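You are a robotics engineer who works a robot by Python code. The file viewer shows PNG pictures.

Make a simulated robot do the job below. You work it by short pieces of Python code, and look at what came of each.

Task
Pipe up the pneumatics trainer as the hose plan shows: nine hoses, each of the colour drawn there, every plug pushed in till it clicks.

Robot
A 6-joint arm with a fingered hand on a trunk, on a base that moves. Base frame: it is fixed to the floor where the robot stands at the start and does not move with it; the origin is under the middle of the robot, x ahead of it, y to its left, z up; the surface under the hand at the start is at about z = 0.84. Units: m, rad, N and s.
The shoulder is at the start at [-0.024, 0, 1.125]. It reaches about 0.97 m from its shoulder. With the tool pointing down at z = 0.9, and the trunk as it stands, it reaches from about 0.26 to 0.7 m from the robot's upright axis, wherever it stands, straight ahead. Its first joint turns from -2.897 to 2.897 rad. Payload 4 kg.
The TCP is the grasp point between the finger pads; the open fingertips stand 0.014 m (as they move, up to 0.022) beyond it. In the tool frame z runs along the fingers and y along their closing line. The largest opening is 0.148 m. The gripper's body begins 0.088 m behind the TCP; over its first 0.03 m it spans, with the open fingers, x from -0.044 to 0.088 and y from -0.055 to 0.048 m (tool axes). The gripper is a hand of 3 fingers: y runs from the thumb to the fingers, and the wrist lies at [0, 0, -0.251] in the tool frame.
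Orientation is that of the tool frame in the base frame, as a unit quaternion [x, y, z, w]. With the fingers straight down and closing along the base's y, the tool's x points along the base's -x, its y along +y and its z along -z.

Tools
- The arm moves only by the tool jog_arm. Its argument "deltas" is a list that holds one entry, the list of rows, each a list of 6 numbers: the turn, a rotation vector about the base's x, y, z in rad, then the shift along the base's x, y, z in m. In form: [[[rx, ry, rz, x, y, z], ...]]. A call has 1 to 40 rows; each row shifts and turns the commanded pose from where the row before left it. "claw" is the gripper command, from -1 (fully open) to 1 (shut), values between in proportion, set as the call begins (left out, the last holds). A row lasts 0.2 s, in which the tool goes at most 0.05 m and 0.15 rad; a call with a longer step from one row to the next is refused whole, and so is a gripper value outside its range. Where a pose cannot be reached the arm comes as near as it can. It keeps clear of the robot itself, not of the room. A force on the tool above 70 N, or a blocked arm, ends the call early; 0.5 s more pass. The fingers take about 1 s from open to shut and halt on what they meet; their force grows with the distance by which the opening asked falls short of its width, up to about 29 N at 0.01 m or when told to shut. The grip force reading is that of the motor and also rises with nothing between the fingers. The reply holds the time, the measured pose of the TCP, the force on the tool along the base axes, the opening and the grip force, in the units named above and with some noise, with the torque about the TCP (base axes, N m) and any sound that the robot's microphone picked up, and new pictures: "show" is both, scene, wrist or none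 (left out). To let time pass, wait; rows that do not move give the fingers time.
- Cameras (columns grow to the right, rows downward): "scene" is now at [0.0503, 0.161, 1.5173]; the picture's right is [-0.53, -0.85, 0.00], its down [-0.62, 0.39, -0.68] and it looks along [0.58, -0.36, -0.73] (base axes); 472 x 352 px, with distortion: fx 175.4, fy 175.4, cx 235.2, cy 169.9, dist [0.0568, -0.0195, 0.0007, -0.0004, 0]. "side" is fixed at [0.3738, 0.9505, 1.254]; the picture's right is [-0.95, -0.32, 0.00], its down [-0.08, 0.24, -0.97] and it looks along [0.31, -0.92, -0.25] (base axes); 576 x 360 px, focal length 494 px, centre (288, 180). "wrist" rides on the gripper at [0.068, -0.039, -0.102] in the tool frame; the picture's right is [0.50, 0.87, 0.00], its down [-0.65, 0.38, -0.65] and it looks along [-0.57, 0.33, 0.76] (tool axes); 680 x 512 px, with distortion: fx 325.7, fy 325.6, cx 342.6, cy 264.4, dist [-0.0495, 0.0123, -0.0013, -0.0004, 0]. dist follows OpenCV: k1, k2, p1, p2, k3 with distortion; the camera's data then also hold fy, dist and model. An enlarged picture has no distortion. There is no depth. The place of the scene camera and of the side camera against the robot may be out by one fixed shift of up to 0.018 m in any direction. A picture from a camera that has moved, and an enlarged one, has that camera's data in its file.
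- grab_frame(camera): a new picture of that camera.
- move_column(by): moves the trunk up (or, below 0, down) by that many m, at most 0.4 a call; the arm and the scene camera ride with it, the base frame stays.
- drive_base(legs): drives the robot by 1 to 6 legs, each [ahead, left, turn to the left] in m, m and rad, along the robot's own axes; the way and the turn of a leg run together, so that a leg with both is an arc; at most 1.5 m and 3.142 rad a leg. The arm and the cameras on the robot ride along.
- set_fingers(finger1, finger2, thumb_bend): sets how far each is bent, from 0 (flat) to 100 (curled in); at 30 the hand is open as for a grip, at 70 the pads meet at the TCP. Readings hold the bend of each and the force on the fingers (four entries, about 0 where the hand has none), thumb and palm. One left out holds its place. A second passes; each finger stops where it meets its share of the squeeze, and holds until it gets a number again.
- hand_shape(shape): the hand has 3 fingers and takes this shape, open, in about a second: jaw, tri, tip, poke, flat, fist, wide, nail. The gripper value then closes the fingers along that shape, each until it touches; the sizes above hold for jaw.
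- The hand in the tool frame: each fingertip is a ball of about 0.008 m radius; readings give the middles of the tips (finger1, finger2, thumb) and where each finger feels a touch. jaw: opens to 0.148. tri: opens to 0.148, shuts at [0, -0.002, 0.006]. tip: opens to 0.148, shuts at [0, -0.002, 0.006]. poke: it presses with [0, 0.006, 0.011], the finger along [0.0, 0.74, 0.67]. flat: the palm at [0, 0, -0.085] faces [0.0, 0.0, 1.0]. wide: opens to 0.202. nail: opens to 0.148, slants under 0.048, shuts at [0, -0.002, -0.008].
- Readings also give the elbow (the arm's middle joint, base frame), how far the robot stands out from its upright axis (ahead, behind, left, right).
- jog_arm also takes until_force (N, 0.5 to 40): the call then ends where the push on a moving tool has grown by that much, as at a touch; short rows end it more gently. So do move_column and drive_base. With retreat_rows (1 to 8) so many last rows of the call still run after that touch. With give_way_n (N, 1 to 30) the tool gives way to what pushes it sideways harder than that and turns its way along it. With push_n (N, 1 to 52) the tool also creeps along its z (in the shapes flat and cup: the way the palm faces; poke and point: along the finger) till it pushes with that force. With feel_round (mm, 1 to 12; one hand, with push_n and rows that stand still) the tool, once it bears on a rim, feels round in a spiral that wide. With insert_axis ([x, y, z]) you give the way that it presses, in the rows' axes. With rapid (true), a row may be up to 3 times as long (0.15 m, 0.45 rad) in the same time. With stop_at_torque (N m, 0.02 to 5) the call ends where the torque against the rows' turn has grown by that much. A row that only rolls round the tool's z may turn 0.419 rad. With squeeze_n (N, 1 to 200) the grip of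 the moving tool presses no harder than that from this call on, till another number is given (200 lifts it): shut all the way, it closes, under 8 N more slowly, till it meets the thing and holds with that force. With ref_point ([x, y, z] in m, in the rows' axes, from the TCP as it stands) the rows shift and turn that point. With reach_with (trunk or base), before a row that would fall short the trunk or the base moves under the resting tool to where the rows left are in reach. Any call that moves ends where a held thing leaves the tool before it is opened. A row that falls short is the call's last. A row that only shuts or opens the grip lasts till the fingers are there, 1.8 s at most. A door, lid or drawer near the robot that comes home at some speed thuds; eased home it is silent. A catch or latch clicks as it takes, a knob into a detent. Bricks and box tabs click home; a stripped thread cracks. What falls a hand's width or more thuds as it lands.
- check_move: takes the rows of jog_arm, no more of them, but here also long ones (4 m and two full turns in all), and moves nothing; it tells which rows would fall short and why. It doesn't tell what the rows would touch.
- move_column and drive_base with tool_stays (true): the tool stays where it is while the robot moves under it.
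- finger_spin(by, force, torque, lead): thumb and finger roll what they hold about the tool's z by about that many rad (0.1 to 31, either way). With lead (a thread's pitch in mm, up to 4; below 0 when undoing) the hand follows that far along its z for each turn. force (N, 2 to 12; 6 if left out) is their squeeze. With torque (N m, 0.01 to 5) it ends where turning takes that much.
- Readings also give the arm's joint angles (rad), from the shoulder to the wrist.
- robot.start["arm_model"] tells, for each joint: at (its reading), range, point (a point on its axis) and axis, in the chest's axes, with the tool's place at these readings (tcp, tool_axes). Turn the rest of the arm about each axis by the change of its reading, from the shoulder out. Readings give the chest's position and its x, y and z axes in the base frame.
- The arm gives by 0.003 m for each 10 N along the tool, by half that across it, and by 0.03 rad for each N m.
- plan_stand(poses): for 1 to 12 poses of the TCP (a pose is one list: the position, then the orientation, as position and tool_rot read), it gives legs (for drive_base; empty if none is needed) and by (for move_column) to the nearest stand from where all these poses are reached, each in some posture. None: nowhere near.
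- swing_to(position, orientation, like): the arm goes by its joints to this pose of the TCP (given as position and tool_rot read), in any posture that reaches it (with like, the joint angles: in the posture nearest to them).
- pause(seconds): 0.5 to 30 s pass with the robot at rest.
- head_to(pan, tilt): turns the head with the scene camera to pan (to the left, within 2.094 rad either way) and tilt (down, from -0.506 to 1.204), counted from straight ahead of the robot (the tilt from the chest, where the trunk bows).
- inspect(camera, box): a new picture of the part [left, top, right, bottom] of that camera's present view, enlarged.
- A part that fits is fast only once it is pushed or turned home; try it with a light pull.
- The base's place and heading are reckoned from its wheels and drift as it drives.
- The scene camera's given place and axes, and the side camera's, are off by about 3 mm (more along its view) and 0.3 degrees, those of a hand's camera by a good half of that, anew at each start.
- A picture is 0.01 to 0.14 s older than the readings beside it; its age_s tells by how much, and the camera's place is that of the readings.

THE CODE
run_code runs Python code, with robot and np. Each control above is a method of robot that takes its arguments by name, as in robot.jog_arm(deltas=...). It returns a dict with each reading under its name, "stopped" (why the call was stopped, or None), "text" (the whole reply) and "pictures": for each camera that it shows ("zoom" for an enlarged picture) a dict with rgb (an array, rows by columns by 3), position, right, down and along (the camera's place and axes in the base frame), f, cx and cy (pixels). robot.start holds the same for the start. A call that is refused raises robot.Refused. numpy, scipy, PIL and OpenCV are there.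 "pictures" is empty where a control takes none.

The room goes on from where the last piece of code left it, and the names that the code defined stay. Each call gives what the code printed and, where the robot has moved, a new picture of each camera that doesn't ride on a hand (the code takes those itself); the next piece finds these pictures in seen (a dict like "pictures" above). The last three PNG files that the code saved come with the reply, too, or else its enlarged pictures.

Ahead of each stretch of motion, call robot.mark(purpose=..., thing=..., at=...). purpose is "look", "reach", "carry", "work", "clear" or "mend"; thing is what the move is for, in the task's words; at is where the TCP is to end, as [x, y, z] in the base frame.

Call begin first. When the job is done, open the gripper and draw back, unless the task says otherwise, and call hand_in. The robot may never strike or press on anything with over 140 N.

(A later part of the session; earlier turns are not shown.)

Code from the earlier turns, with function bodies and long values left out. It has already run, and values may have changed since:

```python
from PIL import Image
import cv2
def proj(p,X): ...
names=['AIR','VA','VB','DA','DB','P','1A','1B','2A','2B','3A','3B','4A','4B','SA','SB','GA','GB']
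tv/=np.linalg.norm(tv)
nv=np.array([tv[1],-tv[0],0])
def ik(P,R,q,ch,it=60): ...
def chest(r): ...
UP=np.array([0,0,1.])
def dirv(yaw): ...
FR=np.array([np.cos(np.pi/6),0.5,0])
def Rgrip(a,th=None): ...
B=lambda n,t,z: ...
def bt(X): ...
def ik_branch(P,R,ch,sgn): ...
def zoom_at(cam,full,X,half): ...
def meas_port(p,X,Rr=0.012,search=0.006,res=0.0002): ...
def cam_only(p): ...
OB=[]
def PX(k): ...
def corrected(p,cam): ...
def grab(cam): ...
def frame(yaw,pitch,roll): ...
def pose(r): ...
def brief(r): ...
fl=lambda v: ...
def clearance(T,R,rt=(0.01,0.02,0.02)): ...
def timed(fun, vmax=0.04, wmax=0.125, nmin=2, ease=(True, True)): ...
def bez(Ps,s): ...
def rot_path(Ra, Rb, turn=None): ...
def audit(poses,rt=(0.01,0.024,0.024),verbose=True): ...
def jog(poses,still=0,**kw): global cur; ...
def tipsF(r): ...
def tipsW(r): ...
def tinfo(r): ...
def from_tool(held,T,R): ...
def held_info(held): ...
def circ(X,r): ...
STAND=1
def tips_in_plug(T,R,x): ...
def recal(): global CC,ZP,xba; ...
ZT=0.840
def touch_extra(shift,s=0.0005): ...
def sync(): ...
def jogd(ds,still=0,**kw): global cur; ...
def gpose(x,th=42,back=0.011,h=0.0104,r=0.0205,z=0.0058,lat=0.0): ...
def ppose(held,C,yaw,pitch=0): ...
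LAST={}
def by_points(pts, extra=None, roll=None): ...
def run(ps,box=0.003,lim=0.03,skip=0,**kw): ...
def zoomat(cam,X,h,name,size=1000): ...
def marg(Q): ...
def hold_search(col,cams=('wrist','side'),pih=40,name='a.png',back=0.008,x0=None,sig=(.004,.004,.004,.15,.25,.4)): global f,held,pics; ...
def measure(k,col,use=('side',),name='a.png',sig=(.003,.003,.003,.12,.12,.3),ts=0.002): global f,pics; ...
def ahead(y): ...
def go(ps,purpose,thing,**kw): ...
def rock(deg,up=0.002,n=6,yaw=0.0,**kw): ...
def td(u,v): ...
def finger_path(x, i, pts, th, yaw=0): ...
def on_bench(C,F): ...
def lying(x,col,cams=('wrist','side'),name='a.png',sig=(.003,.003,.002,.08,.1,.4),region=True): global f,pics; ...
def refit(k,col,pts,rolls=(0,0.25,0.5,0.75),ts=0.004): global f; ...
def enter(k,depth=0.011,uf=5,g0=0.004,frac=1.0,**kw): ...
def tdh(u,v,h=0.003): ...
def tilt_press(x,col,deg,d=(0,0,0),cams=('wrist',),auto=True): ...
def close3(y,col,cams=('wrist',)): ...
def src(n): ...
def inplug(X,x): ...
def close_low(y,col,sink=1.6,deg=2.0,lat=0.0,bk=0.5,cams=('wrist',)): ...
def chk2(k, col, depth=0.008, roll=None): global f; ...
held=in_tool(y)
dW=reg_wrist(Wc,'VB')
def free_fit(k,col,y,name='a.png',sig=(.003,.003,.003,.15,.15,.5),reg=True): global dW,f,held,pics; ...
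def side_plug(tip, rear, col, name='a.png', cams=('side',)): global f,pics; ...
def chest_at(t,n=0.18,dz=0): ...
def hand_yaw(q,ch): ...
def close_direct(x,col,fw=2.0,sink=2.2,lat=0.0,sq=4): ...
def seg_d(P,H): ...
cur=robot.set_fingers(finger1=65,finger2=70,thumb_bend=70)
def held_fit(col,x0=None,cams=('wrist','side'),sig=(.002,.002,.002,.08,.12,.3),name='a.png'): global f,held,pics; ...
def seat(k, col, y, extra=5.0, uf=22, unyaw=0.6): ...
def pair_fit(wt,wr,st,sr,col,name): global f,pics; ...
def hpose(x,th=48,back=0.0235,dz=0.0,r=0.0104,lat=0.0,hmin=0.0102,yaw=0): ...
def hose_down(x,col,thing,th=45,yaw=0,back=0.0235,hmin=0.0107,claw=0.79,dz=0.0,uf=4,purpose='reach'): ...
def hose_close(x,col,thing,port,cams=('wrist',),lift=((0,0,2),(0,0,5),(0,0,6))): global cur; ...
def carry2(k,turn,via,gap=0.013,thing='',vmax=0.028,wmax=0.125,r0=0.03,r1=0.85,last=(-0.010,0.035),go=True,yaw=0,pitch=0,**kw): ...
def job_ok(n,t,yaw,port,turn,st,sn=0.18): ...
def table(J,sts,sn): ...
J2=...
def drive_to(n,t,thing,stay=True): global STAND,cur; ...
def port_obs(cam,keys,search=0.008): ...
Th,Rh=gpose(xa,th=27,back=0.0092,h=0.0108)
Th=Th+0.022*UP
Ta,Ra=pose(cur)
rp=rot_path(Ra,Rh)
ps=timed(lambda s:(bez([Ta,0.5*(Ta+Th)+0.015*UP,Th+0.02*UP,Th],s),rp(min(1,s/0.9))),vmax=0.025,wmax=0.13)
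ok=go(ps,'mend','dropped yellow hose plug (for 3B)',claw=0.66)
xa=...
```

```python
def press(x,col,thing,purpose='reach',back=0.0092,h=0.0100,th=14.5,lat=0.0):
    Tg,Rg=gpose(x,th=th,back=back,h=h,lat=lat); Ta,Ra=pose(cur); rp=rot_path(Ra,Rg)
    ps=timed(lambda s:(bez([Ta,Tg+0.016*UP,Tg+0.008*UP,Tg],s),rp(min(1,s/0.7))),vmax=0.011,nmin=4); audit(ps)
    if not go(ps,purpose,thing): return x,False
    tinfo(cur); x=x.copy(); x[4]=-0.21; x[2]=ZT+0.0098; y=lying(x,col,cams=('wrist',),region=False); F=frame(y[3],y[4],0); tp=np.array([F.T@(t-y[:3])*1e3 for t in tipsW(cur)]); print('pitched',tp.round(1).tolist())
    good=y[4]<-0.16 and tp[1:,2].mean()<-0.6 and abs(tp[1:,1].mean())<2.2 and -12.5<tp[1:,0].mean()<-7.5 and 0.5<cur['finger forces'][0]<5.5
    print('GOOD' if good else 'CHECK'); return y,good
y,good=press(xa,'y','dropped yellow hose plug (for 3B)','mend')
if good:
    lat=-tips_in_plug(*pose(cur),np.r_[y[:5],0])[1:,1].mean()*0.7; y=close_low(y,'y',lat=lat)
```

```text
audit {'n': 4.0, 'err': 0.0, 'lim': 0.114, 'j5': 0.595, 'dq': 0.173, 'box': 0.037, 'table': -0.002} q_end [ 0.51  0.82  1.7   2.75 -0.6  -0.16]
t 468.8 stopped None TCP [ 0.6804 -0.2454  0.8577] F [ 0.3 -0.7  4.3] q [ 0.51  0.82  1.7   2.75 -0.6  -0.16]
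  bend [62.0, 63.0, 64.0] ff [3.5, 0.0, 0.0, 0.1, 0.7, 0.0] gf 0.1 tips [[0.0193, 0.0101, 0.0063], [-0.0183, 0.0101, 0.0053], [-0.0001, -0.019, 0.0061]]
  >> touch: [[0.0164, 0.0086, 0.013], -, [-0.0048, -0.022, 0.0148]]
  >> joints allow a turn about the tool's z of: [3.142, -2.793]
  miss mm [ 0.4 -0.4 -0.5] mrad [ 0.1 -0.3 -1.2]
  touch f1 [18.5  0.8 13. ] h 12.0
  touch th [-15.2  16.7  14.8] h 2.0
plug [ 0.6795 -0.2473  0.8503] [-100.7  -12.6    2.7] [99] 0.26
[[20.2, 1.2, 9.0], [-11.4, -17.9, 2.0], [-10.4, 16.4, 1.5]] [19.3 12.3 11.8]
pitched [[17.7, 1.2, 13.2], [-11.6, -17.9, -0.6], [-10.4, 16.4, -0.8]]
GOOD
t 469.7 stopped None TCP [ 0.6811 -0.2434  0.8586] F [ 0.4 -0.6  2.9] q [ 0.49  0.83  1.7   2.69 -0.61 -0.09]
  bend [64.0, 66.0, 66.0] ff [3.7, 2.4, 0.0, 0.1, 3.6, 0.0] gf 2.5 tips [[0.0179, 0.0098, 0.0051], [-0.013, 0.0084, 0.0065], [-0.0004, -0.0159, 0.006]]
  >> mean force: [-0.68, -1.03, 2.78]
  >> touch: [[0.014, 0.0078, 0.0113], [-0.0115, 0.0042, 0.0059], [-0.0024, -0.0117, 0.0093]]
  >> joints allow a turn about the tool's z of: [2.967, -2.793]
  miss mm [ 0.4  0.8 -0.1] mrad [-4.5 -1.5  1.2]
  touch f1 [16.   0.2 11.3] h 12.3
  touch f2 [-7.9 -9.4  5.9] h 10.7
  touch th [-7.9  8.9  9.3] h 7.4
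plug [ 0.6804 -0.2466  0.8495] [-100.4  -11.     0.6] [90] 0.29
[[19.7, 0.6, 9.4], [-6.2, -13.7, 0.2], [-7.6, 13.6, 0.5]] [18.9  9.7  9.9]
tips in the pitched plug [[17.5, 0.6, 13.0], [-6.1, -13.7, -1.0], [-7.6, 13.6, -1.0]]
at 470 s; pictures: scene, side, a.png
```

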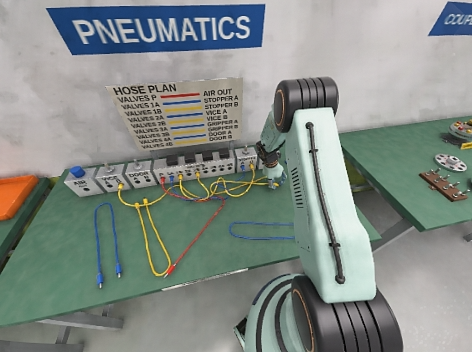

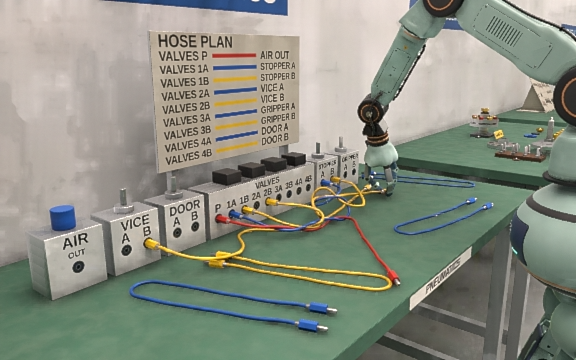

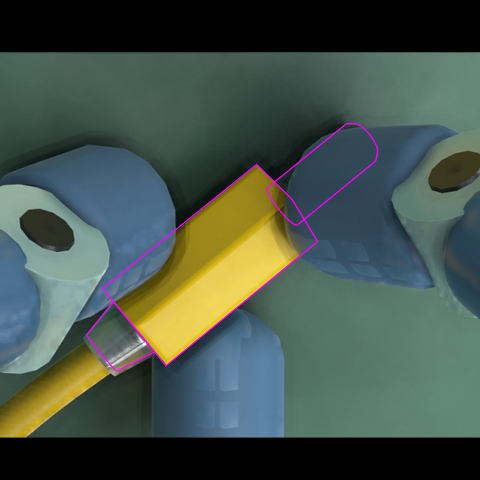

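```python
def rock_lift(y,col,thing,port,deg=37):
    robot.mark(purpose='carry',thing=thing,at=fl(PX(port)-0.05*nv))
    rock(deg,up=0.0008); x0=y.copy(); x0[4]=-0.05; x0[2]=tipsW(cur)[1:,2].mean()+0.001
    y=hold_search(col,x0=x0,cams=('wrist',),sig=(.002,.002,.002,.08,.15,.4),name='b.png'); ahead(y)
    w=tipsF(cur); F=frame(y[3],y[4],0); dz=np.mean([(F.T@(t-y[:3]))[2] for t in tipsW(cur)[1:]])*1e3
    if w[2,1]-w[1,1]<25.5 or dz>0.6 or min(cur['finger forces'][1],cur['finger forces'][4])<1.2: print('DOUBTFUL',dz); return y,False
    jogd([(0,0,2),(0,0,4),(0,0,6)],squeeze_n=8); print(tipsF(cur).round(1).tolist())
    y=hold_search(col,x0=from_tool(held,*pose(cur)),cams=('wrist',),sig=(.002,.002,.002,.08,.15,.4)); ahead(y); return y,True
y,ok=rock_lift(y,'y','yellow hose plug to VALVES 3B','3B')
```

```text
audit {'n': 6.0, 'err': 0.0, 'lim': 0.33, 'j5': 0.669, 'dq': 0.171, 'box': 0.017, 'table': -0.003} q_end [ 0.24  1.05  1.53  2.14 -1.13  0.52]
t 471.4 stopped None TCP [ 0.6814 -0.2382  0.8594] F [-0.3  0.1 -0.4] q [ 0.24  1.05  1.53  2.14 -1.13  0.52]
  bend [67.0, 66.0, 66.0] ff [0.0, 2.6, 0.0, 0.0, 2.6, 0.0] gf 3.0 tips [[0.0138, 0.0083, 0.0037], [-0.0136, 0.0084, 0.0043], [-0.0004, -0.0159, 0.006]]
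  >> touch: [-, [-0.0096, 0.0042, 0.0046], [-0.0023, -0.0096, 0.0062]]
  >> joints allow a turn about the tool's z of: [2.443, -3.491]
  miss mm [-0.3  1.2 -1.1] mrad [ 0.7 -1.3  2.3]
  touch f2 [-6.2 -8.4  4.6] h 11.6
  touch th [-6.8  7.2  6.2] h 10.3
[[16.1, -0.3, 3.7], [-7.6, -14.1, 4.3], [-8.3, 13.6, 6.0]] h [32.  12.5 11.1]
region [ 0.68   -0.2451  0.8529] [-102.9   13.2   -2.8] 304
plug [ 0.6806 -0.2451  0.8531] [-102.7   11.5    0.2] [97] 0.31
held c [-2.1 -0.8 11. ] pitch-in-hand 48.1 yaw -2.6
   f2 touch in plug [-7.  -8.   1.8] tip [ -7.9 -13.7   1.1]
   th touch in plug [-7.1  7.6  0.5] tip [-8.6 13.9 -0.3]
room for the stem mm [np.float64(5.3), np.float64(5.5), np.float64(28.2), np.float64(41.4), np.float64(29.2), np.float64(43.8)]
t 472.4 stopped None TCP [ 0.6818 -0.2381  0.871 ] F [ 0.1 -0.1 -1.7] q [ 0.24  1.02  1.55  2.15 -1.13  0.52]
  bend [67.0, 66.0, 66.0] ff [0.2, 3.4, 0.0, 0.0, 3.3, 0.0] gf 3.9 tips [[0.0128, 0.007, 0.0047], [-0.0134, 0.0083, 0.0059], [-0.0001, -0.0145, 0.0051]]
  >> touch: [-, [-0.011, 0.0041, 0.0067], [-0.0026, -0.0101, 0.0045]]
  >> joints allow a turn about the tool's z of: [2.443, -3.491]
  touch f2 [-7.5 -9.1  6.7] h 20.9
  touch th [-7.3  7.4  4.5] h 22.5
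  moved [-1.4 -0.6 10.9]
[[14.6, 0.3, 4.7], [-7.5, -13.9, 5.9], [-7.3, 12.5, 5.1]]
region [ 0.6782 -0.2455  0.8639] [-101.3   13.9   -4.3] 286
plug [ 0.6784 -0.2458  0.8638] [-103.2   14.2   -5.7] [64] 0.43
held c [-2.1 -1.6 11.3] pitch-in-hand 50.9 yaw -3.1
   f2 touch in plug [-6.7 -7.8  0. ] tip [ -6.9 -12.7   0.6]
   th touch in plug [-8.8  8.5  2.2] tip [-8.7 13.6  1.8]
room for the stem mm [np.float64(4.9), np.float64(5.1), np.float64(27.2), np.float64(40.4), np.float64(29.3), np.float64(43.7)]
at 472 s; pictures: scene, side, b.png, a.png
```

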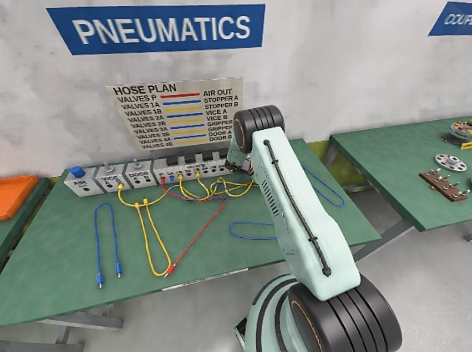

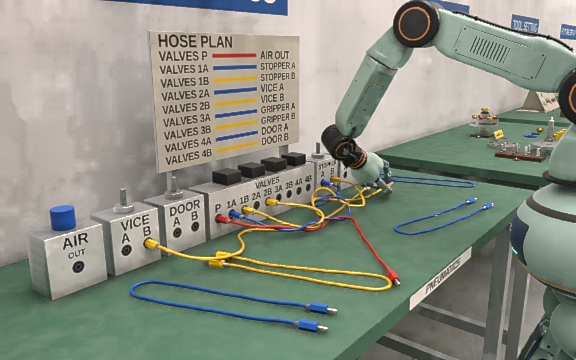

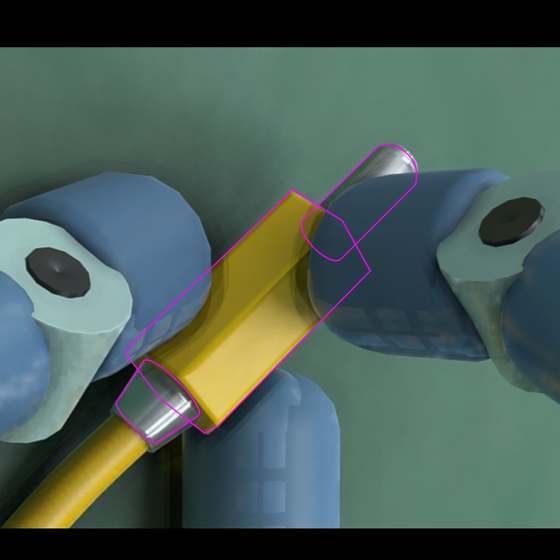

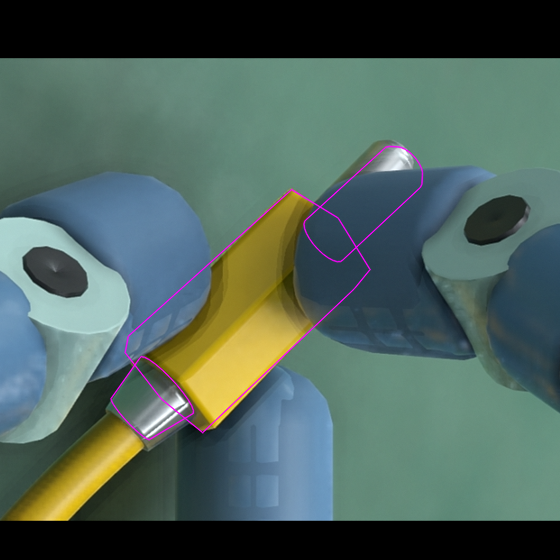

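```python
x0=y.copy(); x0[4]=0.17; x0[3]+=0.03
y=held_fit('y',x0,cams=('wrist','side'),sig=(.002,.002,.002,.05,.1,.2)); ahead(y)
p=zoomat('side',y[:3]+0.03*tv,45,'b.png')
```

```text
plug [ 0.6795 -0.245   0.8647] [-101.8   12.1  -57.7] [85, 35] 0.34
tips [[9.0, 1.0, 14.8], [-6.4, -13.5, -0.8], [-7.6, 12.8, 0.2]] pitch in hand 48.8 yaw -1.8
room for the stem mm [np.float64(5.4), np.float64(5.6), np.float64(26.8), np.float64(40.4), np.float64(28.2), np.float64(42.4)]
at 472 s; pictures: a.png, b.png
```

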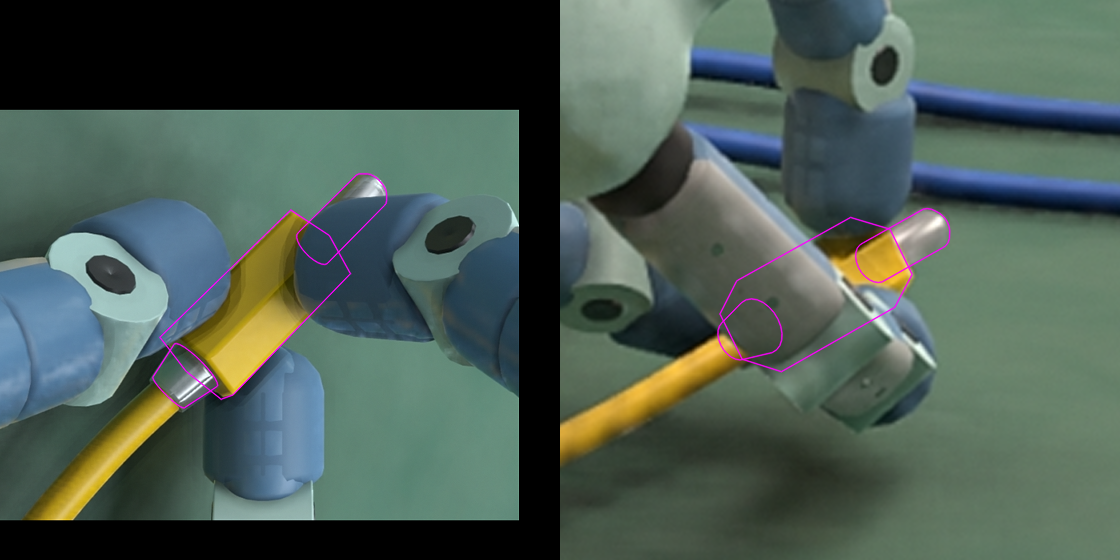

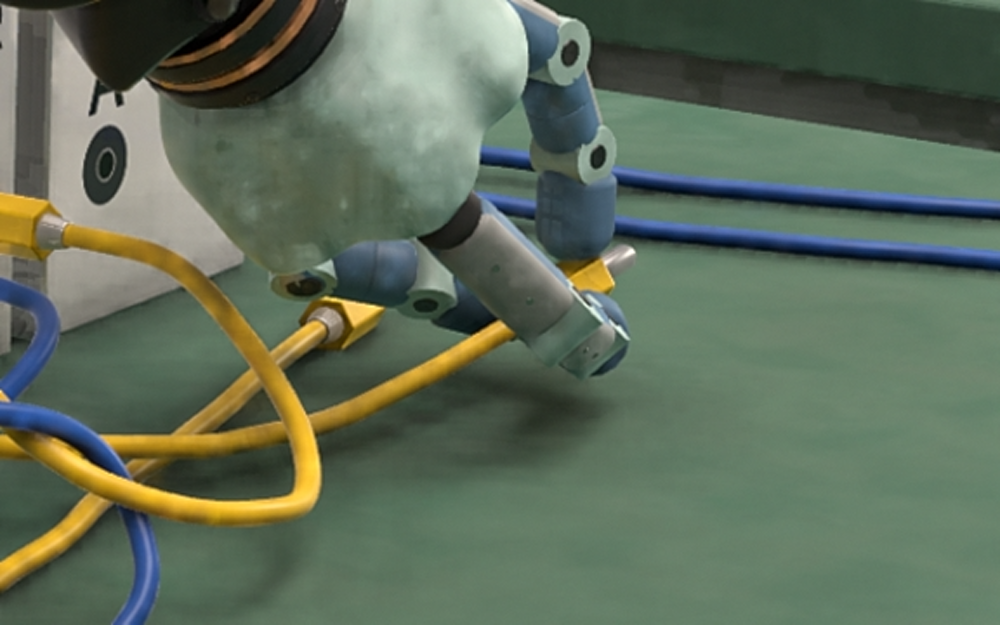

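```python
cur=robot.pause(seconds=1.5); brief(cur); tinfo(cur); print(tipsF(cur).round(1).tolist())
y=held_fit('y',y,cams=('wrist','side'),sig=(.002,.002,.002,.05,.1,.2)); ahead(y)
```

```text
t 473.9 stopped None TCP [ 0.6819 -0.238   0.8707] F [-0.3 -0.8 -0.2] q [ 0.24  1.02  1.55  2.15 -1.13  0.51]
  bend [67.0, 66.0, 66.0] ff [0.3, 3.4, 0.0, 0.0, 3.4, 0.0] gf 4.0 tips [[0.0128, 0.007, 0.0047], [-0.0134, 0.0083, 0.0059], [-0.0001, -0.0145, 0.0051]]
  >> mean force: [-0.05, -0.14, -0.26]
  >> touch: [-, [-0.0103, 0.0039, 0.0067], [-0.0032, -0.0093, 0.0048]]
  touch f2 [-7.  -8.5  6.7] h 21.1
  touch th [-7.4  6.5  4.8] h 21.9
[[14.6, 0.3, 4.7], [-7.5, -13.9, 5.9], [-7.3, 12.5, 5.1]]
plug [ 0.6796 -0.2448  0.8645] [-101.9   12.1  -57.8] [82, 37] 0.35
tips [[9.0, 1.0, 14.8], [-6.3, -13.5, -0.8], [-7.6, 12.8, 0.2]] pitch in hand 48.7 yaw -1.8
room for the stem mm [np.float64(5.4), np.float64(5.6), np.float64(26.7), np.float64(40.4), np.float64(28.1), np.float64(42.4)]
at 474 s; pictures: scene, side, a.png
```

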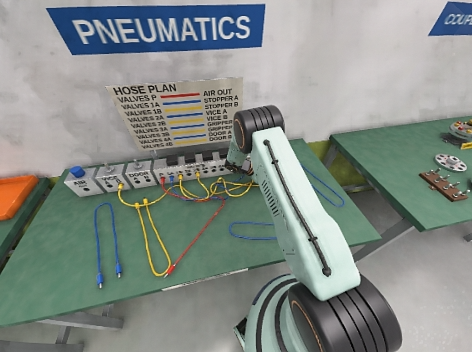

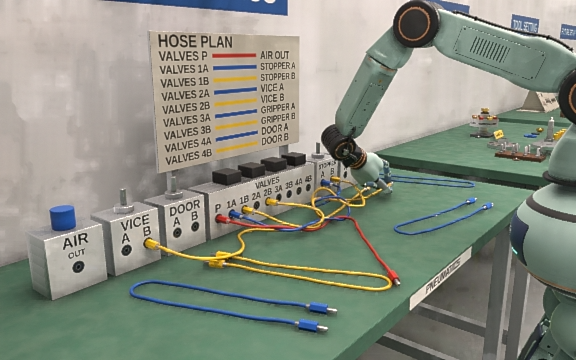

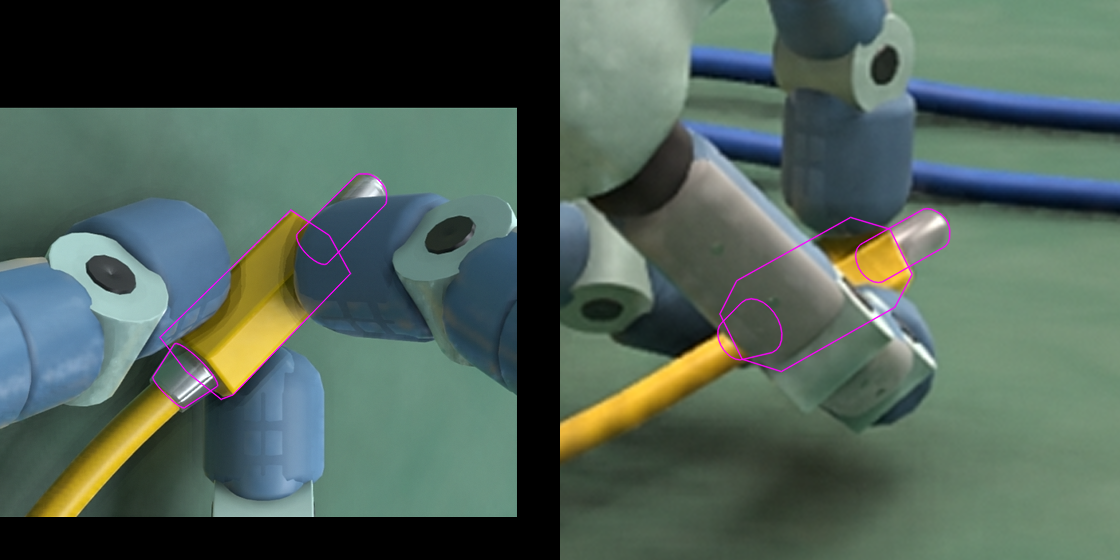

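```python
via=[(0.63,-0.25,0.895),(0.54,-0.17,0.91),(0.53,0.0,0.95),(0.70,0.055,0.985)]
ps=carry2('3B',102,via,go=False,vmax=0.024,gap=0.014)
ok=carry2('3B',102,via,thing='yellow hose plug to VALVES 3B',vmax=0.024,gap=0.014,squeeze_n=11)
if ok and not cur['stopped']: measure('3B','y',ts=0.004); ahead(from_tool(held,*pose(cur)))
```

```text
audit {'n': 21.0, 'err': 0.0, 'lim': 0.206, 'j5': 0.401, 'dq': 0.158, 'box': 0.019, 'table': 0.019} q_end [ 0.02  0.74  1.99  0.5  -0.41  0.82]
   [ 0.669 -0.244  0.87 ] [-102.   12.]
   [ 0.617 -0.207  0.895] [-87.  10.]
   [ 0.592 -0.144  0.915] [-69.   8.]
   [ 0.598 -0.074  0.933] [-49.   6.]
   [ 0.634 -0.012  0.944] [-29.   4.]
   [0.692 0.031 0.939] [-11.   1.]
   [0.751 0.049 0.906] [-0. -0.]
audit {'n': 21.0, 'err': 0.0, 'lim': 0.206, 'j5': 0.401, 'dq': 0.158, 'box': 0.022, 'table': 0.014} q_end [ 0.02  0.74  1.99  0.5  -0.41  0.82]
t 478.5 stopped None TCP [0.759  0.0502 0.8929] F [ 0.3 -0.2 -0.2] q [ 0.02  0.75  1.99  0.5  -0.41  0.81]
  bend [70.0, 68.0, 66.0] ff [0.0, 3.9, 0.0, 0.0, 3.5, 0.0] gf 5.3 tips [[0.0098, 0.0054, 0.0032], [-0.0104, 0.0086, 0.0047], [0.0001, -0.0126, 0.0054]]
  >> touch: [-, [-0.0092, 0.0054, 0.0042], [-0.0006, -0.0076, 0.0061]]
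  >> joints allow a turn about the tool's z of: [2.094, -3.84]
  miss mm [ 1.6  0.4 -0.7] mrad [-3.5  3.3  2.8]
  touch f2 [-5.3 -9.3  4.2] h 45.5
  touch th [-4.3  6.3  6.1] h 44.7
[[11.2, 0.2, 3.2], [-4.7, -12.6, 4.7], [-6.2, 11.0, 5.4]]
  wrist reg [ 0.1 -0.8  0.7] [('3A', np.float64(11.04), 72), ('3B', np.float64(11.01), 72)]
   side reg [-0.1  0.  -0.2] 2
region [0.766  0.0479 0.8713] [-12.    1.6 -78.6] 63
plug [0.765  0.0499 0.8746] [-16.7 -10.  -78.4] [26, 25] 0.42
  TIP vs port mm [-13.2  -8.1 -15.5]
held c [-7.1 -0.1 18.1] pitch-in-hand 38.3 yaw -18.3
   f2 touch in plug [ -6.4 -12.7  -8.8] tip [ -4.6 -13.6 -11.7]
   th touch in plug [-9.3 -8.3  6. ] tip [-12.4  -6.3   9.5]
room for the stem mm [np.float64(17.7), np.float64(18.0), np.float64(23.9), np.float64(33.8), np.float64(33.5), np.float64(51.3)]
at 479 s; pictures: scene, side, a.png
```

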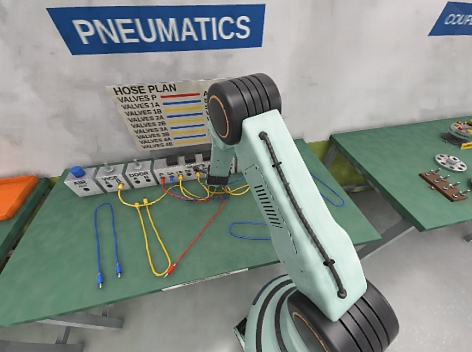

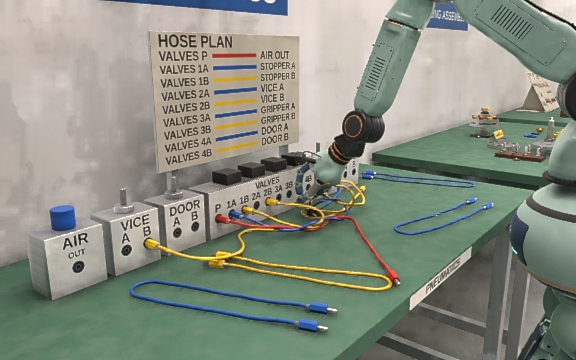

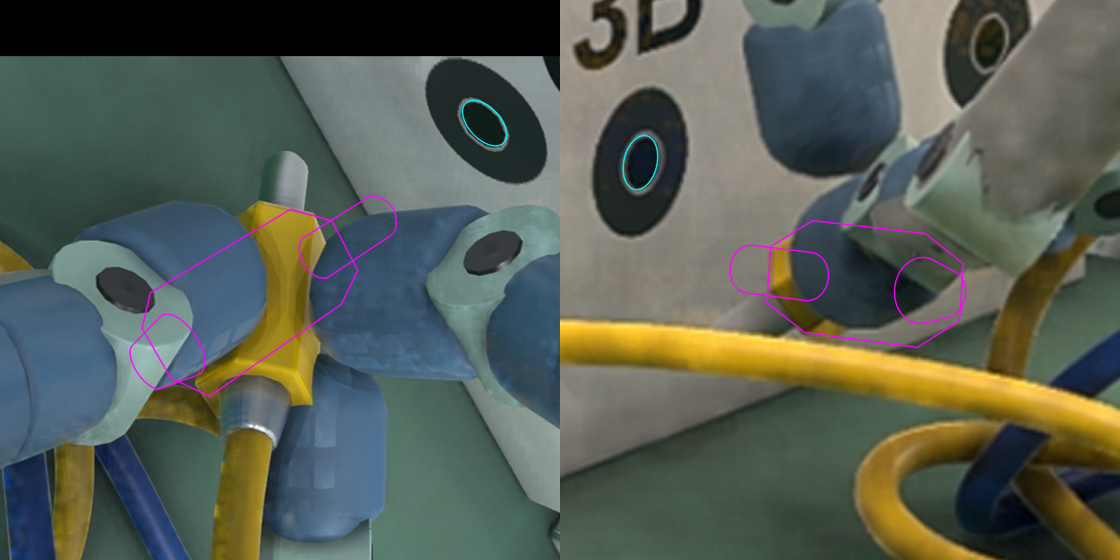

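```python
LAST['x0']=LAST['x'].copy()
ex=touch_extra(dW,0.004); x1=by_points([(30,285,160),(-20,248,433),(30,722,326)],extra=ex,roll=0.0); print(bt(x1[:3]),np.degrees(x1[3:]))
x1[:3]-=dW; y=free_fit('3B','y',x1,sig=(.002,.002,.002,.1,.1,.5)); ahead(y); held_info(held)
zoomat('side',PX('3B')-0.09*nv,70,'b.png'); Image.fromarray(cv2.resize(grab('wrist')['rgb'],None,fx=1.5,fy=1.5,interpolation=cv2.INTER_CUBIC)).save('c.png')
```

```text
point res [ 0.1  0.3 -0.  -0.  -0.3  0.1]
[0.7619 0.0527 0.8845] [ 12.3286 -37.9288   0.    ]
  wrist reg [ 0.1 -0.8  0.7] [('3A', np.float64(11.04), 72), ('3B', np.float64(11.0), 72)]
   side reg [-0. -0. -0.] 2
plug [0.7632 0.0499 0.8803] [ 13.8 -36.7  24.2] [80, 55] 0.35
tip vs port [-19.9   6.  -22.5]
tips [[-6.0, -0.9, 17.4], [-9.7, -11.2, 0.1], [-5.5, 12.0, 1.4]]
room for the stem mm [np.float64(24.5), np.float64(33.3), np.float64(29.9), np.float64(45.7), np.float64(24.8), np.float64(36.9)]
held c [-4.6 -0.1 12.6] pitch-in-hand 11.5 yaw 9.4
   f2 touch in plug [-9.8 -7.1  3.2] tip [ -9.7 -10.2   4.6]
   th touch in plug [-5.2  7.5 -0.6] tip [-5.5 11.5 -3.7]
at 479 s; pictures: a.png, b.png, c.png
```

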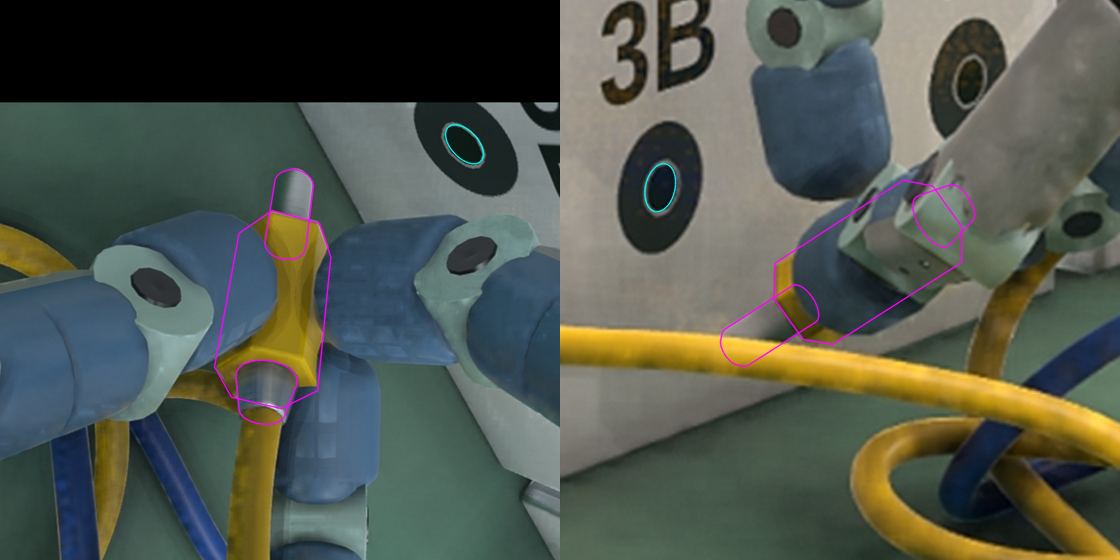

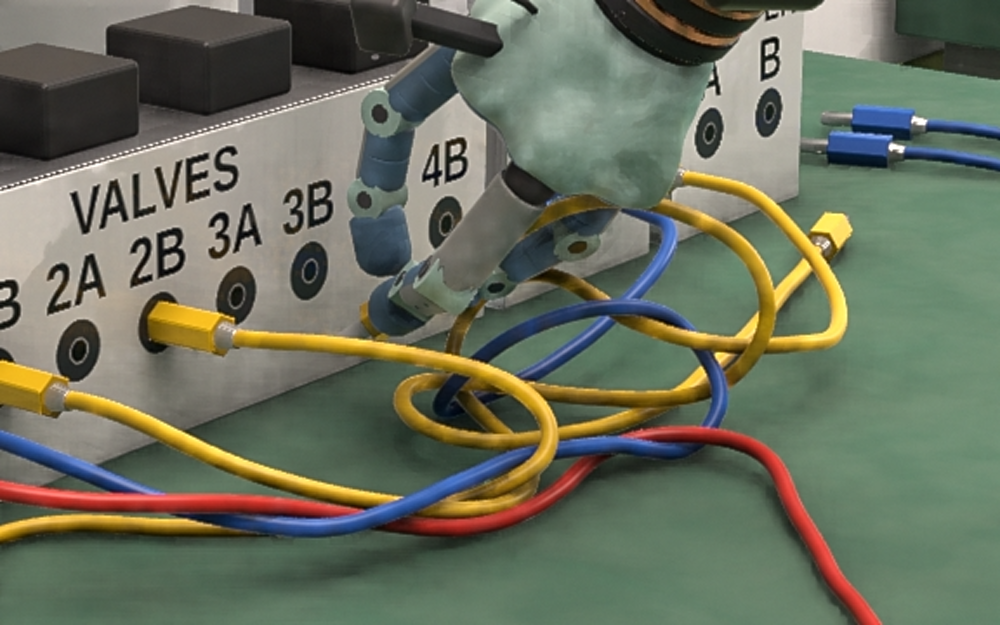

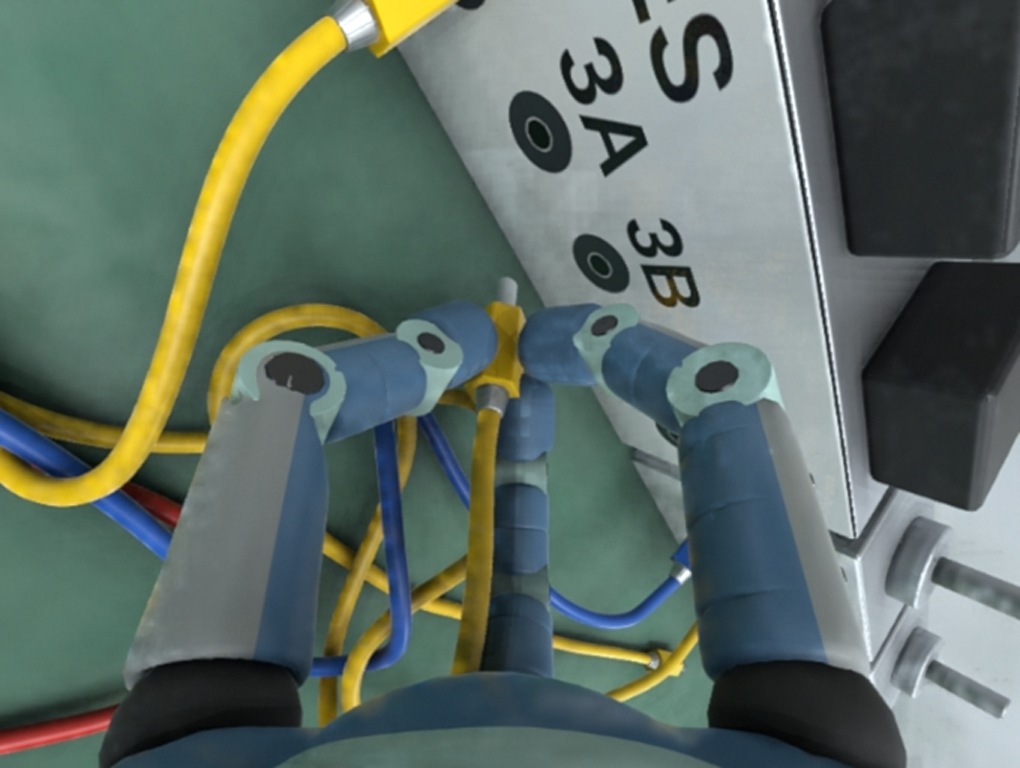

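```python
def aim(k,gap,yaw,pitch,off=(0,0),vmax=0.009,**kw):
    a=frame(np.radians(yaw),np.radians(pitch),0)[:,0]; Xt=PX(k)-dW-gap*nv+off[0]*tv+off[1]*UP; Ta,Ra=pose(cur); Tb,Rb=ppose(held,Xt-0.030*a,yaw,pitch); rp=rot_path(Ra,Rb)
    tipT=held[0]+0.030*held[1][:,0]; Ca=Ta+Ra@tipT
    def fun(s): d=Xt-Ca; dn=(d@nv)*nv; return Ca+dn*s*s+(d-dn)*s-rp(s)@tipT,rp(s)
    return run(timed(fun,vmax=vmax,wmax=0.08,nmin=2),**kw)
robot.mark(purpose='carry',thing='yellow hose plug to VALVES 3B',at=fl(PX('3B')-0.045*nv))
aim('3B',0.007,3,-16); tinfo(cur); y=free_fit('3B','y',from_tool(held,*pose(cur)),sig=(.003,.003,.003,.15,.2,.3)); ahead(y)
```

```text
audit {'n': 7.0, 'err': 0.0, 'lim': 0.499, 'j5': 0.465, 'dq': 0.108, 'box': 0.023, 'table': 0.03} q_end [-0.08  0.87  2.06  0.6  -0.96  0.99]
t 480.5 stopped None TCP [0.7605 0.0499 0.903 ] F [-0.1 -0.   1.1] q [-0.09  0.87  2.06  0.62 -0.97  0.99]
  bend [71.0, 68.0, 68.0] ff [2.3, 7.3, 0.0, 0.1, 7.5, 0.0] gf 6.3 tips [[0.0067, 0.0038, 0.0021], [-0.0073, 0.0095, 0.0052], [-0.0004, -0.0124, 0.0059]]
  >> touch: [[0.0022, 0.0009, 0.0037], [-0.0064, 0.0053, 0.0069], [-0.0004, -0.007, 0.0062]]
  >> joints allow a turn about the tool's z of: [1.92, -4.014]
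  miss mm [-1.1  0.2  0.5] mrad [-5.9 -0.7 -6.3]
  touch f1 [2.4 0.3 3.7] h 63.9
  touch f2 [-2.9 -7.8  6.9] h 57.5
  touch th [-3.8  5.9  6.2] h 57.4
  wrist reg [ 0.2 -0.1 -0.3] [('3A', np.float64(11.04), 72), ('3B', np.float64(11.01), 68)]
   side reg [-0. -0. -0.] 2
plug [0.7705 0.0468 0.8946] [  1.3 -11.5  11.6] [78, 62] 0.38
tip vs port [-6.5 -2.1  3.7]
tips [[-7.6, 1.2, 13.2], [-8.9, -10.0, 2.7], [-6.3, 12.6, -0.8]]
room for the stem mm [np.float64(25.8), np.float64(32.6), np.float64(29.2), np.float64(45.3), np.float64(25.8), np.float64(38.6)]
at 481 s; pictures: scene, side, a.png
```

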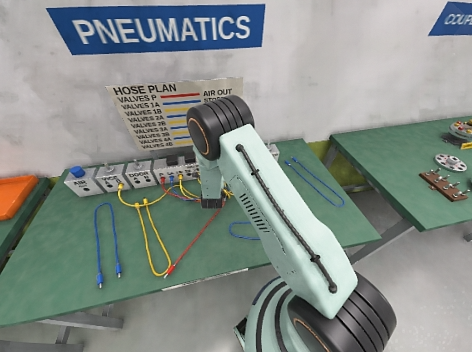

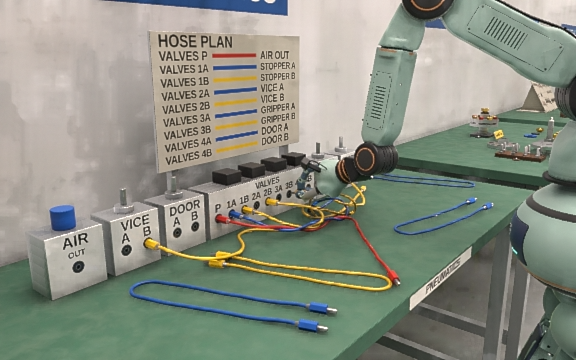

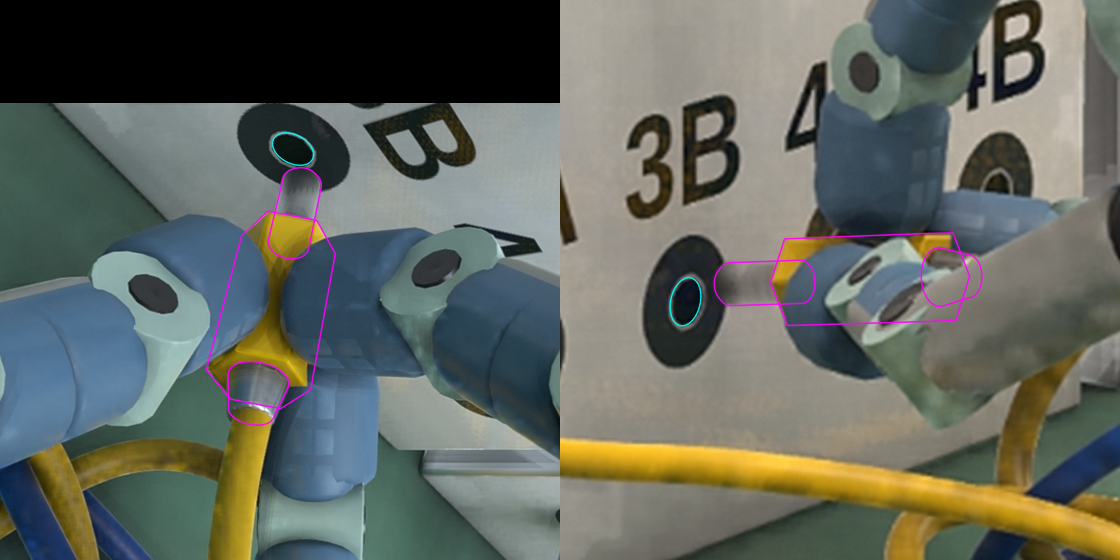

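```python
def enter_tilted(k,pitch,depth=0.0105,uf=6,d1=0.003,yaw=0):
    Ta,Ra=pose(cur); X=PX(k)-dW; a=frame(np.radians(yaw),np.radians(pitch),0)[:,0]; tipT=held[0]+0.030*held[1][:,0]; Ca=Ta+Ra@tipT
    X0=X+0.0003*UP*np.sign(-pitch); Tb,Rb=ppose(held,X0-0.003*a-0.030*a,yaw,pitch); rp=rot_path(Ra,Rb); Cb=Tb+Rb@tipT; ps=[]
    for s in (0.5,1): d=Cb-Ca; dn=(d@nv)*nv; u=min(1,1.4*s); ps.append((Ca+dn*s+(d-dn)*u-rp(u)@tipT,rp(u)))
    m=int(np.ceil((0.003+d1)/0.002)); ps+=[(Tb+a*(0.003+d1)*i/m,Rb) for i in range(1,m+1)]
    T1=ps[-1][0]; P=T1+Rb@np.mean(cur['fingertips'][1:],0); ax=P-(X0+d1*a); L=-(ax@a); Pp=X0+d1*a-L*a; side=(Pp-X)-((Pp-X)@nv)*nv
    m=int(np.ceil((depth-d1)/0.0019)); ps+=[(T1+nv*(depth-d1)*i/m-side*min(1,1.35*i/m),Rb) for i in range(1,m+1)]
    robot.mark(purpose='work',thing='push the plug into '+k,at=fl(ps[-1][0])); audit(ps); print('side',bt(side)*1e3)
    jog(ps,until_force=uf); sync(); tinfo(cur); print(tipsF(cur).round(1).tolist())
enter_tilted('3B',-9); y=chk2('3B','y',0.008,roll=0.3); ahead(y)
```

```text
audit {'n': 9.0, 'err': 0.0, 'lim': 0.521, 'j5': 1.008, 'dq': 0.045, 'box': 0.01, 'table': 0.026} q_end [-0.09  0.93  1.99  0.64 -1.01  0.99]
side [ 0.     -0.      5.7141]
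t 483.3 stopped None TCP [0.7759 0.0517 0.8915] F [-3.7 -0.7  0.5] q [-0.09  0.93  1.99  0.63 -1.01  1.  ]
  bend [70.0, 68.0, 68.0] ff [0.8, 6.3, 0.0, 0.1, 6.3, 0.1] gf 3.3 tips [[0.0083, 0.0049, 0.0045], [-0.008, 0.0105, 0.006], [-0.0004, -0.0124, 0.0059]]
  >> touch: [[0.0039, 0.0009, 0.0066], [-0.0063, 0.006, 0.0062], [-0.0008, -0.0065, 0.0069]]
  >> joints allow a turn about the tool's z of: [1.92, -4.014]
  miss mm [-0.6 -0.1 -0.7] mrad [2.9 1.1 2. ]
  touch f1 [3.8 1.2 6.6] h 53.5
  touch f2 [-2.5 -8.3  6.2] h 47.6
  touch th [-3.9  5.2  6.9] h 46.5
[[9.6, -0.1, 4.5], [-1.7, -13.1, 6.0], [-6.5, 10.5, 5.9]]
plug [0.7857 0.0498 0.8841] [ 0.5  1.7 12. ] [71] 0.38
depth 9.4 tips in plug [[-3.1, 1.6, 15.4], [-8.6, -10.2, 4.0], [-6.9, 13.6, 0.7]] tilt [0.5 1.7]
room for the stem mm [np.float64(20.5), np.float64(25.3), np.float64(29.0), np.float64(45.8), np.float64(26.6), np.float64(39.5)]
at 483 s; pictures: scene, side, a.png
```

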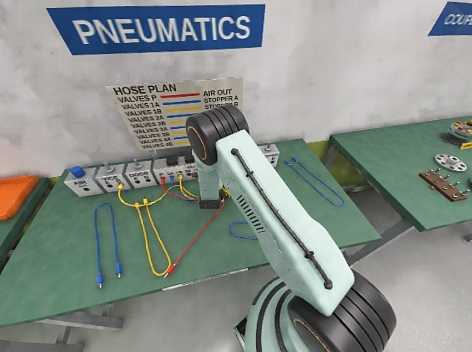

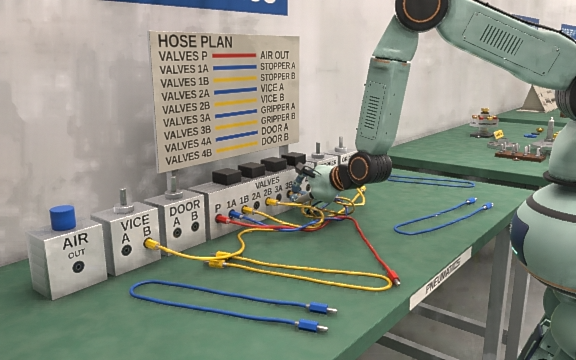

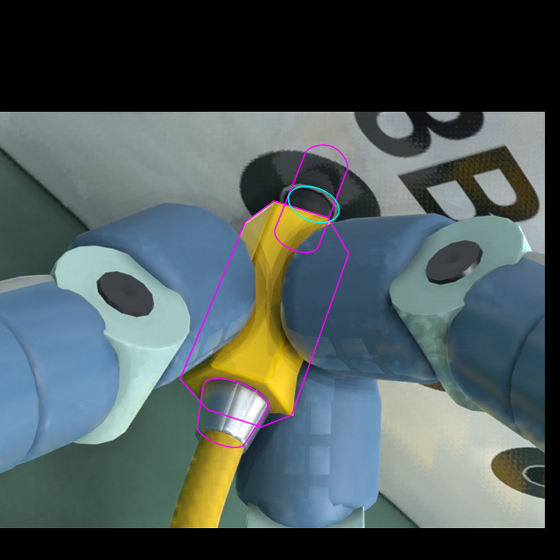

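```python
def behind2(k,col,y,th=60,yaw=0,claw=0.62,back=0.0245,dz=-0.0005):
    global cur
    Ta,Ra=pose(cur); Rb=Rgrip(dirv(np.radians(yaw)),np.radians(th)); C=y[:3]; tp=tips_in_plug(Ta,Ra,np.r_[y[:5],0])[1:].mean(0)
    Tb=C-back*nv+dz*UP-Rb@(-0.0055*FR+[0,0,0.0065]); rp=rot_path(Ra,Rb); T1=Ta-0.0005*nv-0.8e-3*tp[1]*tv
    ps=[(T1,Ra)]+timed(lambda s:(T1+(Tb-T1)*s,rp(np.clip((s-0.1)/0.9,0,1))),vmax=0.009,wmax=0.09,ease=(True,False))
    robot.mark(purpose='work',thing='fingers behind the plug, to push it home',at=fl(Tb))
    if not run(ps,box=-0.01,claw=claw,squeeze_n=8): return y,False
    dep=lambda v:((v[:3]+0.03*frame(*v[3:])[:,0]-(PX(k)-dW))@nv)
    y=chk2(k,col,dep(y),roll=y[5]); tp=tips_in_plug(*pose(cur),np.r_[y[:5],0])[1:].mean(0)
    if dep(y)<0.004 or abs(y[3])>0.16 or abs(y[4])>0.16 or abs(tp[1])>3.5 or tp[0]>-24: print('NOT CLOSED'); return y,False
    cur=robot.set_fingers(finger1=65,finger2=70,thumb_bend=70); brief(cur); tinfo(cur); print(tipsF(cur).round(1).tolist()); return chk2(k,col,dep(y),roll=y[5]),True
y,ok=behind2('3B','y',y,th=61,yaw=-4)
```

```text
audit {'n': 3.0, 'err': 0.0, 'lim': 0.498, 'j5': 0.966, 'dq': 0.051, 'box': 0.012, 'table': 0.027} q_end [-0.07  0.89  2.07  0.54 -0.97  0.97]
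t 484.3 stopped None TCP [0.7608 0.0494 0.8904] F [ 0.9  0.2 -0.2] q [-0.07  0.89  2.06  0.55 -0.96  0.96]
  bend [63.0, 61.0, 62.0] ff [0.1, 0.0, 0.0, 0.0, 0.0, 0.0] gf 0.1 tips [[0.0185, 0.0113, 0.0061], [-0.0218, 0.0106, 0.006], [0.0001, -0.0221, 0.0064]]
  >> joints allow a turn about the tool's z of: [1.92, -3.84]
  miss mm [ 2.6 -0.6 -1.2] mrad [-4.8  1.1 -5.2]
plug [0.7872 0.0491 0.8856] [ 2.1 -0.9  8.2] [106] 0.4
depth 10.9 tips in plug [[-10.1, 0.5, 22.1], [-29.4, -17.1, -8.5], [-23.4, 21.7, -6.6]] tilt [ 2.1 -0.9]
t 485.7 stopped None TCP [0.7606 0.0497 0.8904] F [ 0.1 -0.3 -0.6] q [-0.07  0.89  2.06  0.55 -0.96  0.96]
  bend [65.0, 65.0, 70.0] ff [0.2, 0.1, 0.1, 0.0, 0.2, 0.0] gf 0.3 tips [[0.0154, 0.0089, 0.0063], [-0.0122, 0.0088, 0.0082], [-0.0002, -0.0092, 0.0061]]
  >> mean force: [0.15, -0.17, 0.28]
[[17.8, -0.0, 6.3], [-6.2, -13.7, 8.2], [-4.8, 7.9, 6.1]]
plug [0.7873 0.049  0.8857] [ 2.5 -1.3 68.5] [69] 0.36
depth 11.0 tips in plug [[-12.4, 1.7, 18.8], [-24.0, -10.8, -3.0], [-22.5, 10.7, -0.8]] tilt [ 2.5 -1.3]
at 486 s; pictures: scene, side, a.png
```

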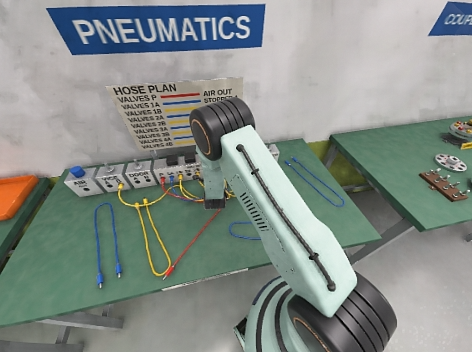

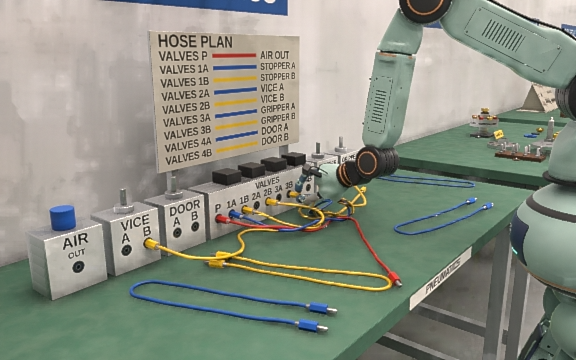

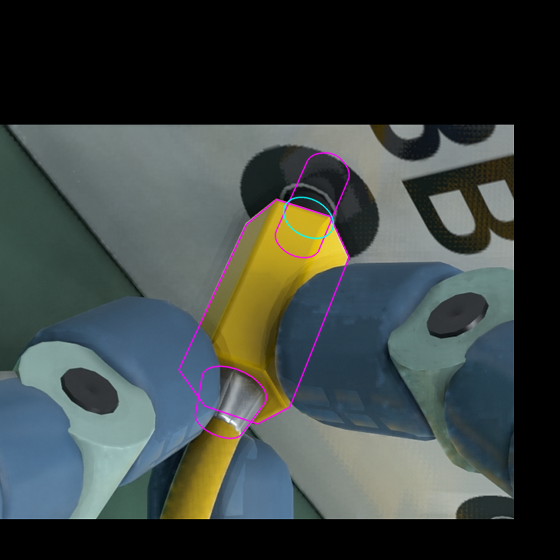

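```python
y=seat('3B','y',y,extra=8.0,uf=20)
```

```text
push 15.2 side 0.0 up 1.7 turn 0
audit {'n': 8.0, 'err': 0.0, 'lim': 0.512, 'j5': 0.921, 'dq': 0.008, 'box': 0.01, 'table': 0.029} q_end [-0.06  0.89  2.01  0.55 -0.92  0.94]
t 488.1 stopped stopped in row 8: the force on the tool changed by as much as was asked; the commanded pose now lies on the row's line, as far along as the tool got TCP [0.7615 0.0499 0.8926] F [-5.1  0.7 -0.3] q [-0.06  0.88  2.05  0.53 -0.94  0.96]
  bend [65.0, 67.0, 70.0] ff [0.1, 0.0, 0.0, 0.0, 2.0, 0.1] gf 0.9 tips [[0.0154, 0.0089, 0.0063], [-0.0095, 0.0045, 0.0069], [-0.0002, -0.0092, 0.0061]]
  >> touch: [-, -, [0.0013, -0.007, 0.0111]]
  >> joints allow a turn about the tool's z of: [1.92, -3.84]
  >> stopped in row 8: the force on the tool changed by as much as was asked; the commanded pose now lies on the row's line, as far along as the tool got
  miss mm [-14.3  -1.3  -1.1] mrad [ 2.   4.6 10.3]
  touch th [-2.4  6.7 11.1] h 45.1
[[17.8, -0.0, 6.3], [-6.0, -8.6, 6.9], [-4.8, 7.9, 6.1]]
depth wrist 12.2 side 9.9 tips in plug [[-11.9, 2.4, 20.5], [-23.9, -5.2, -0.4], [-22.3, 11.3, 0.9]] tilt [ 1.9 -1.7]
NO SNAP
at 488 s; pictures: scene, side, a.png
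```

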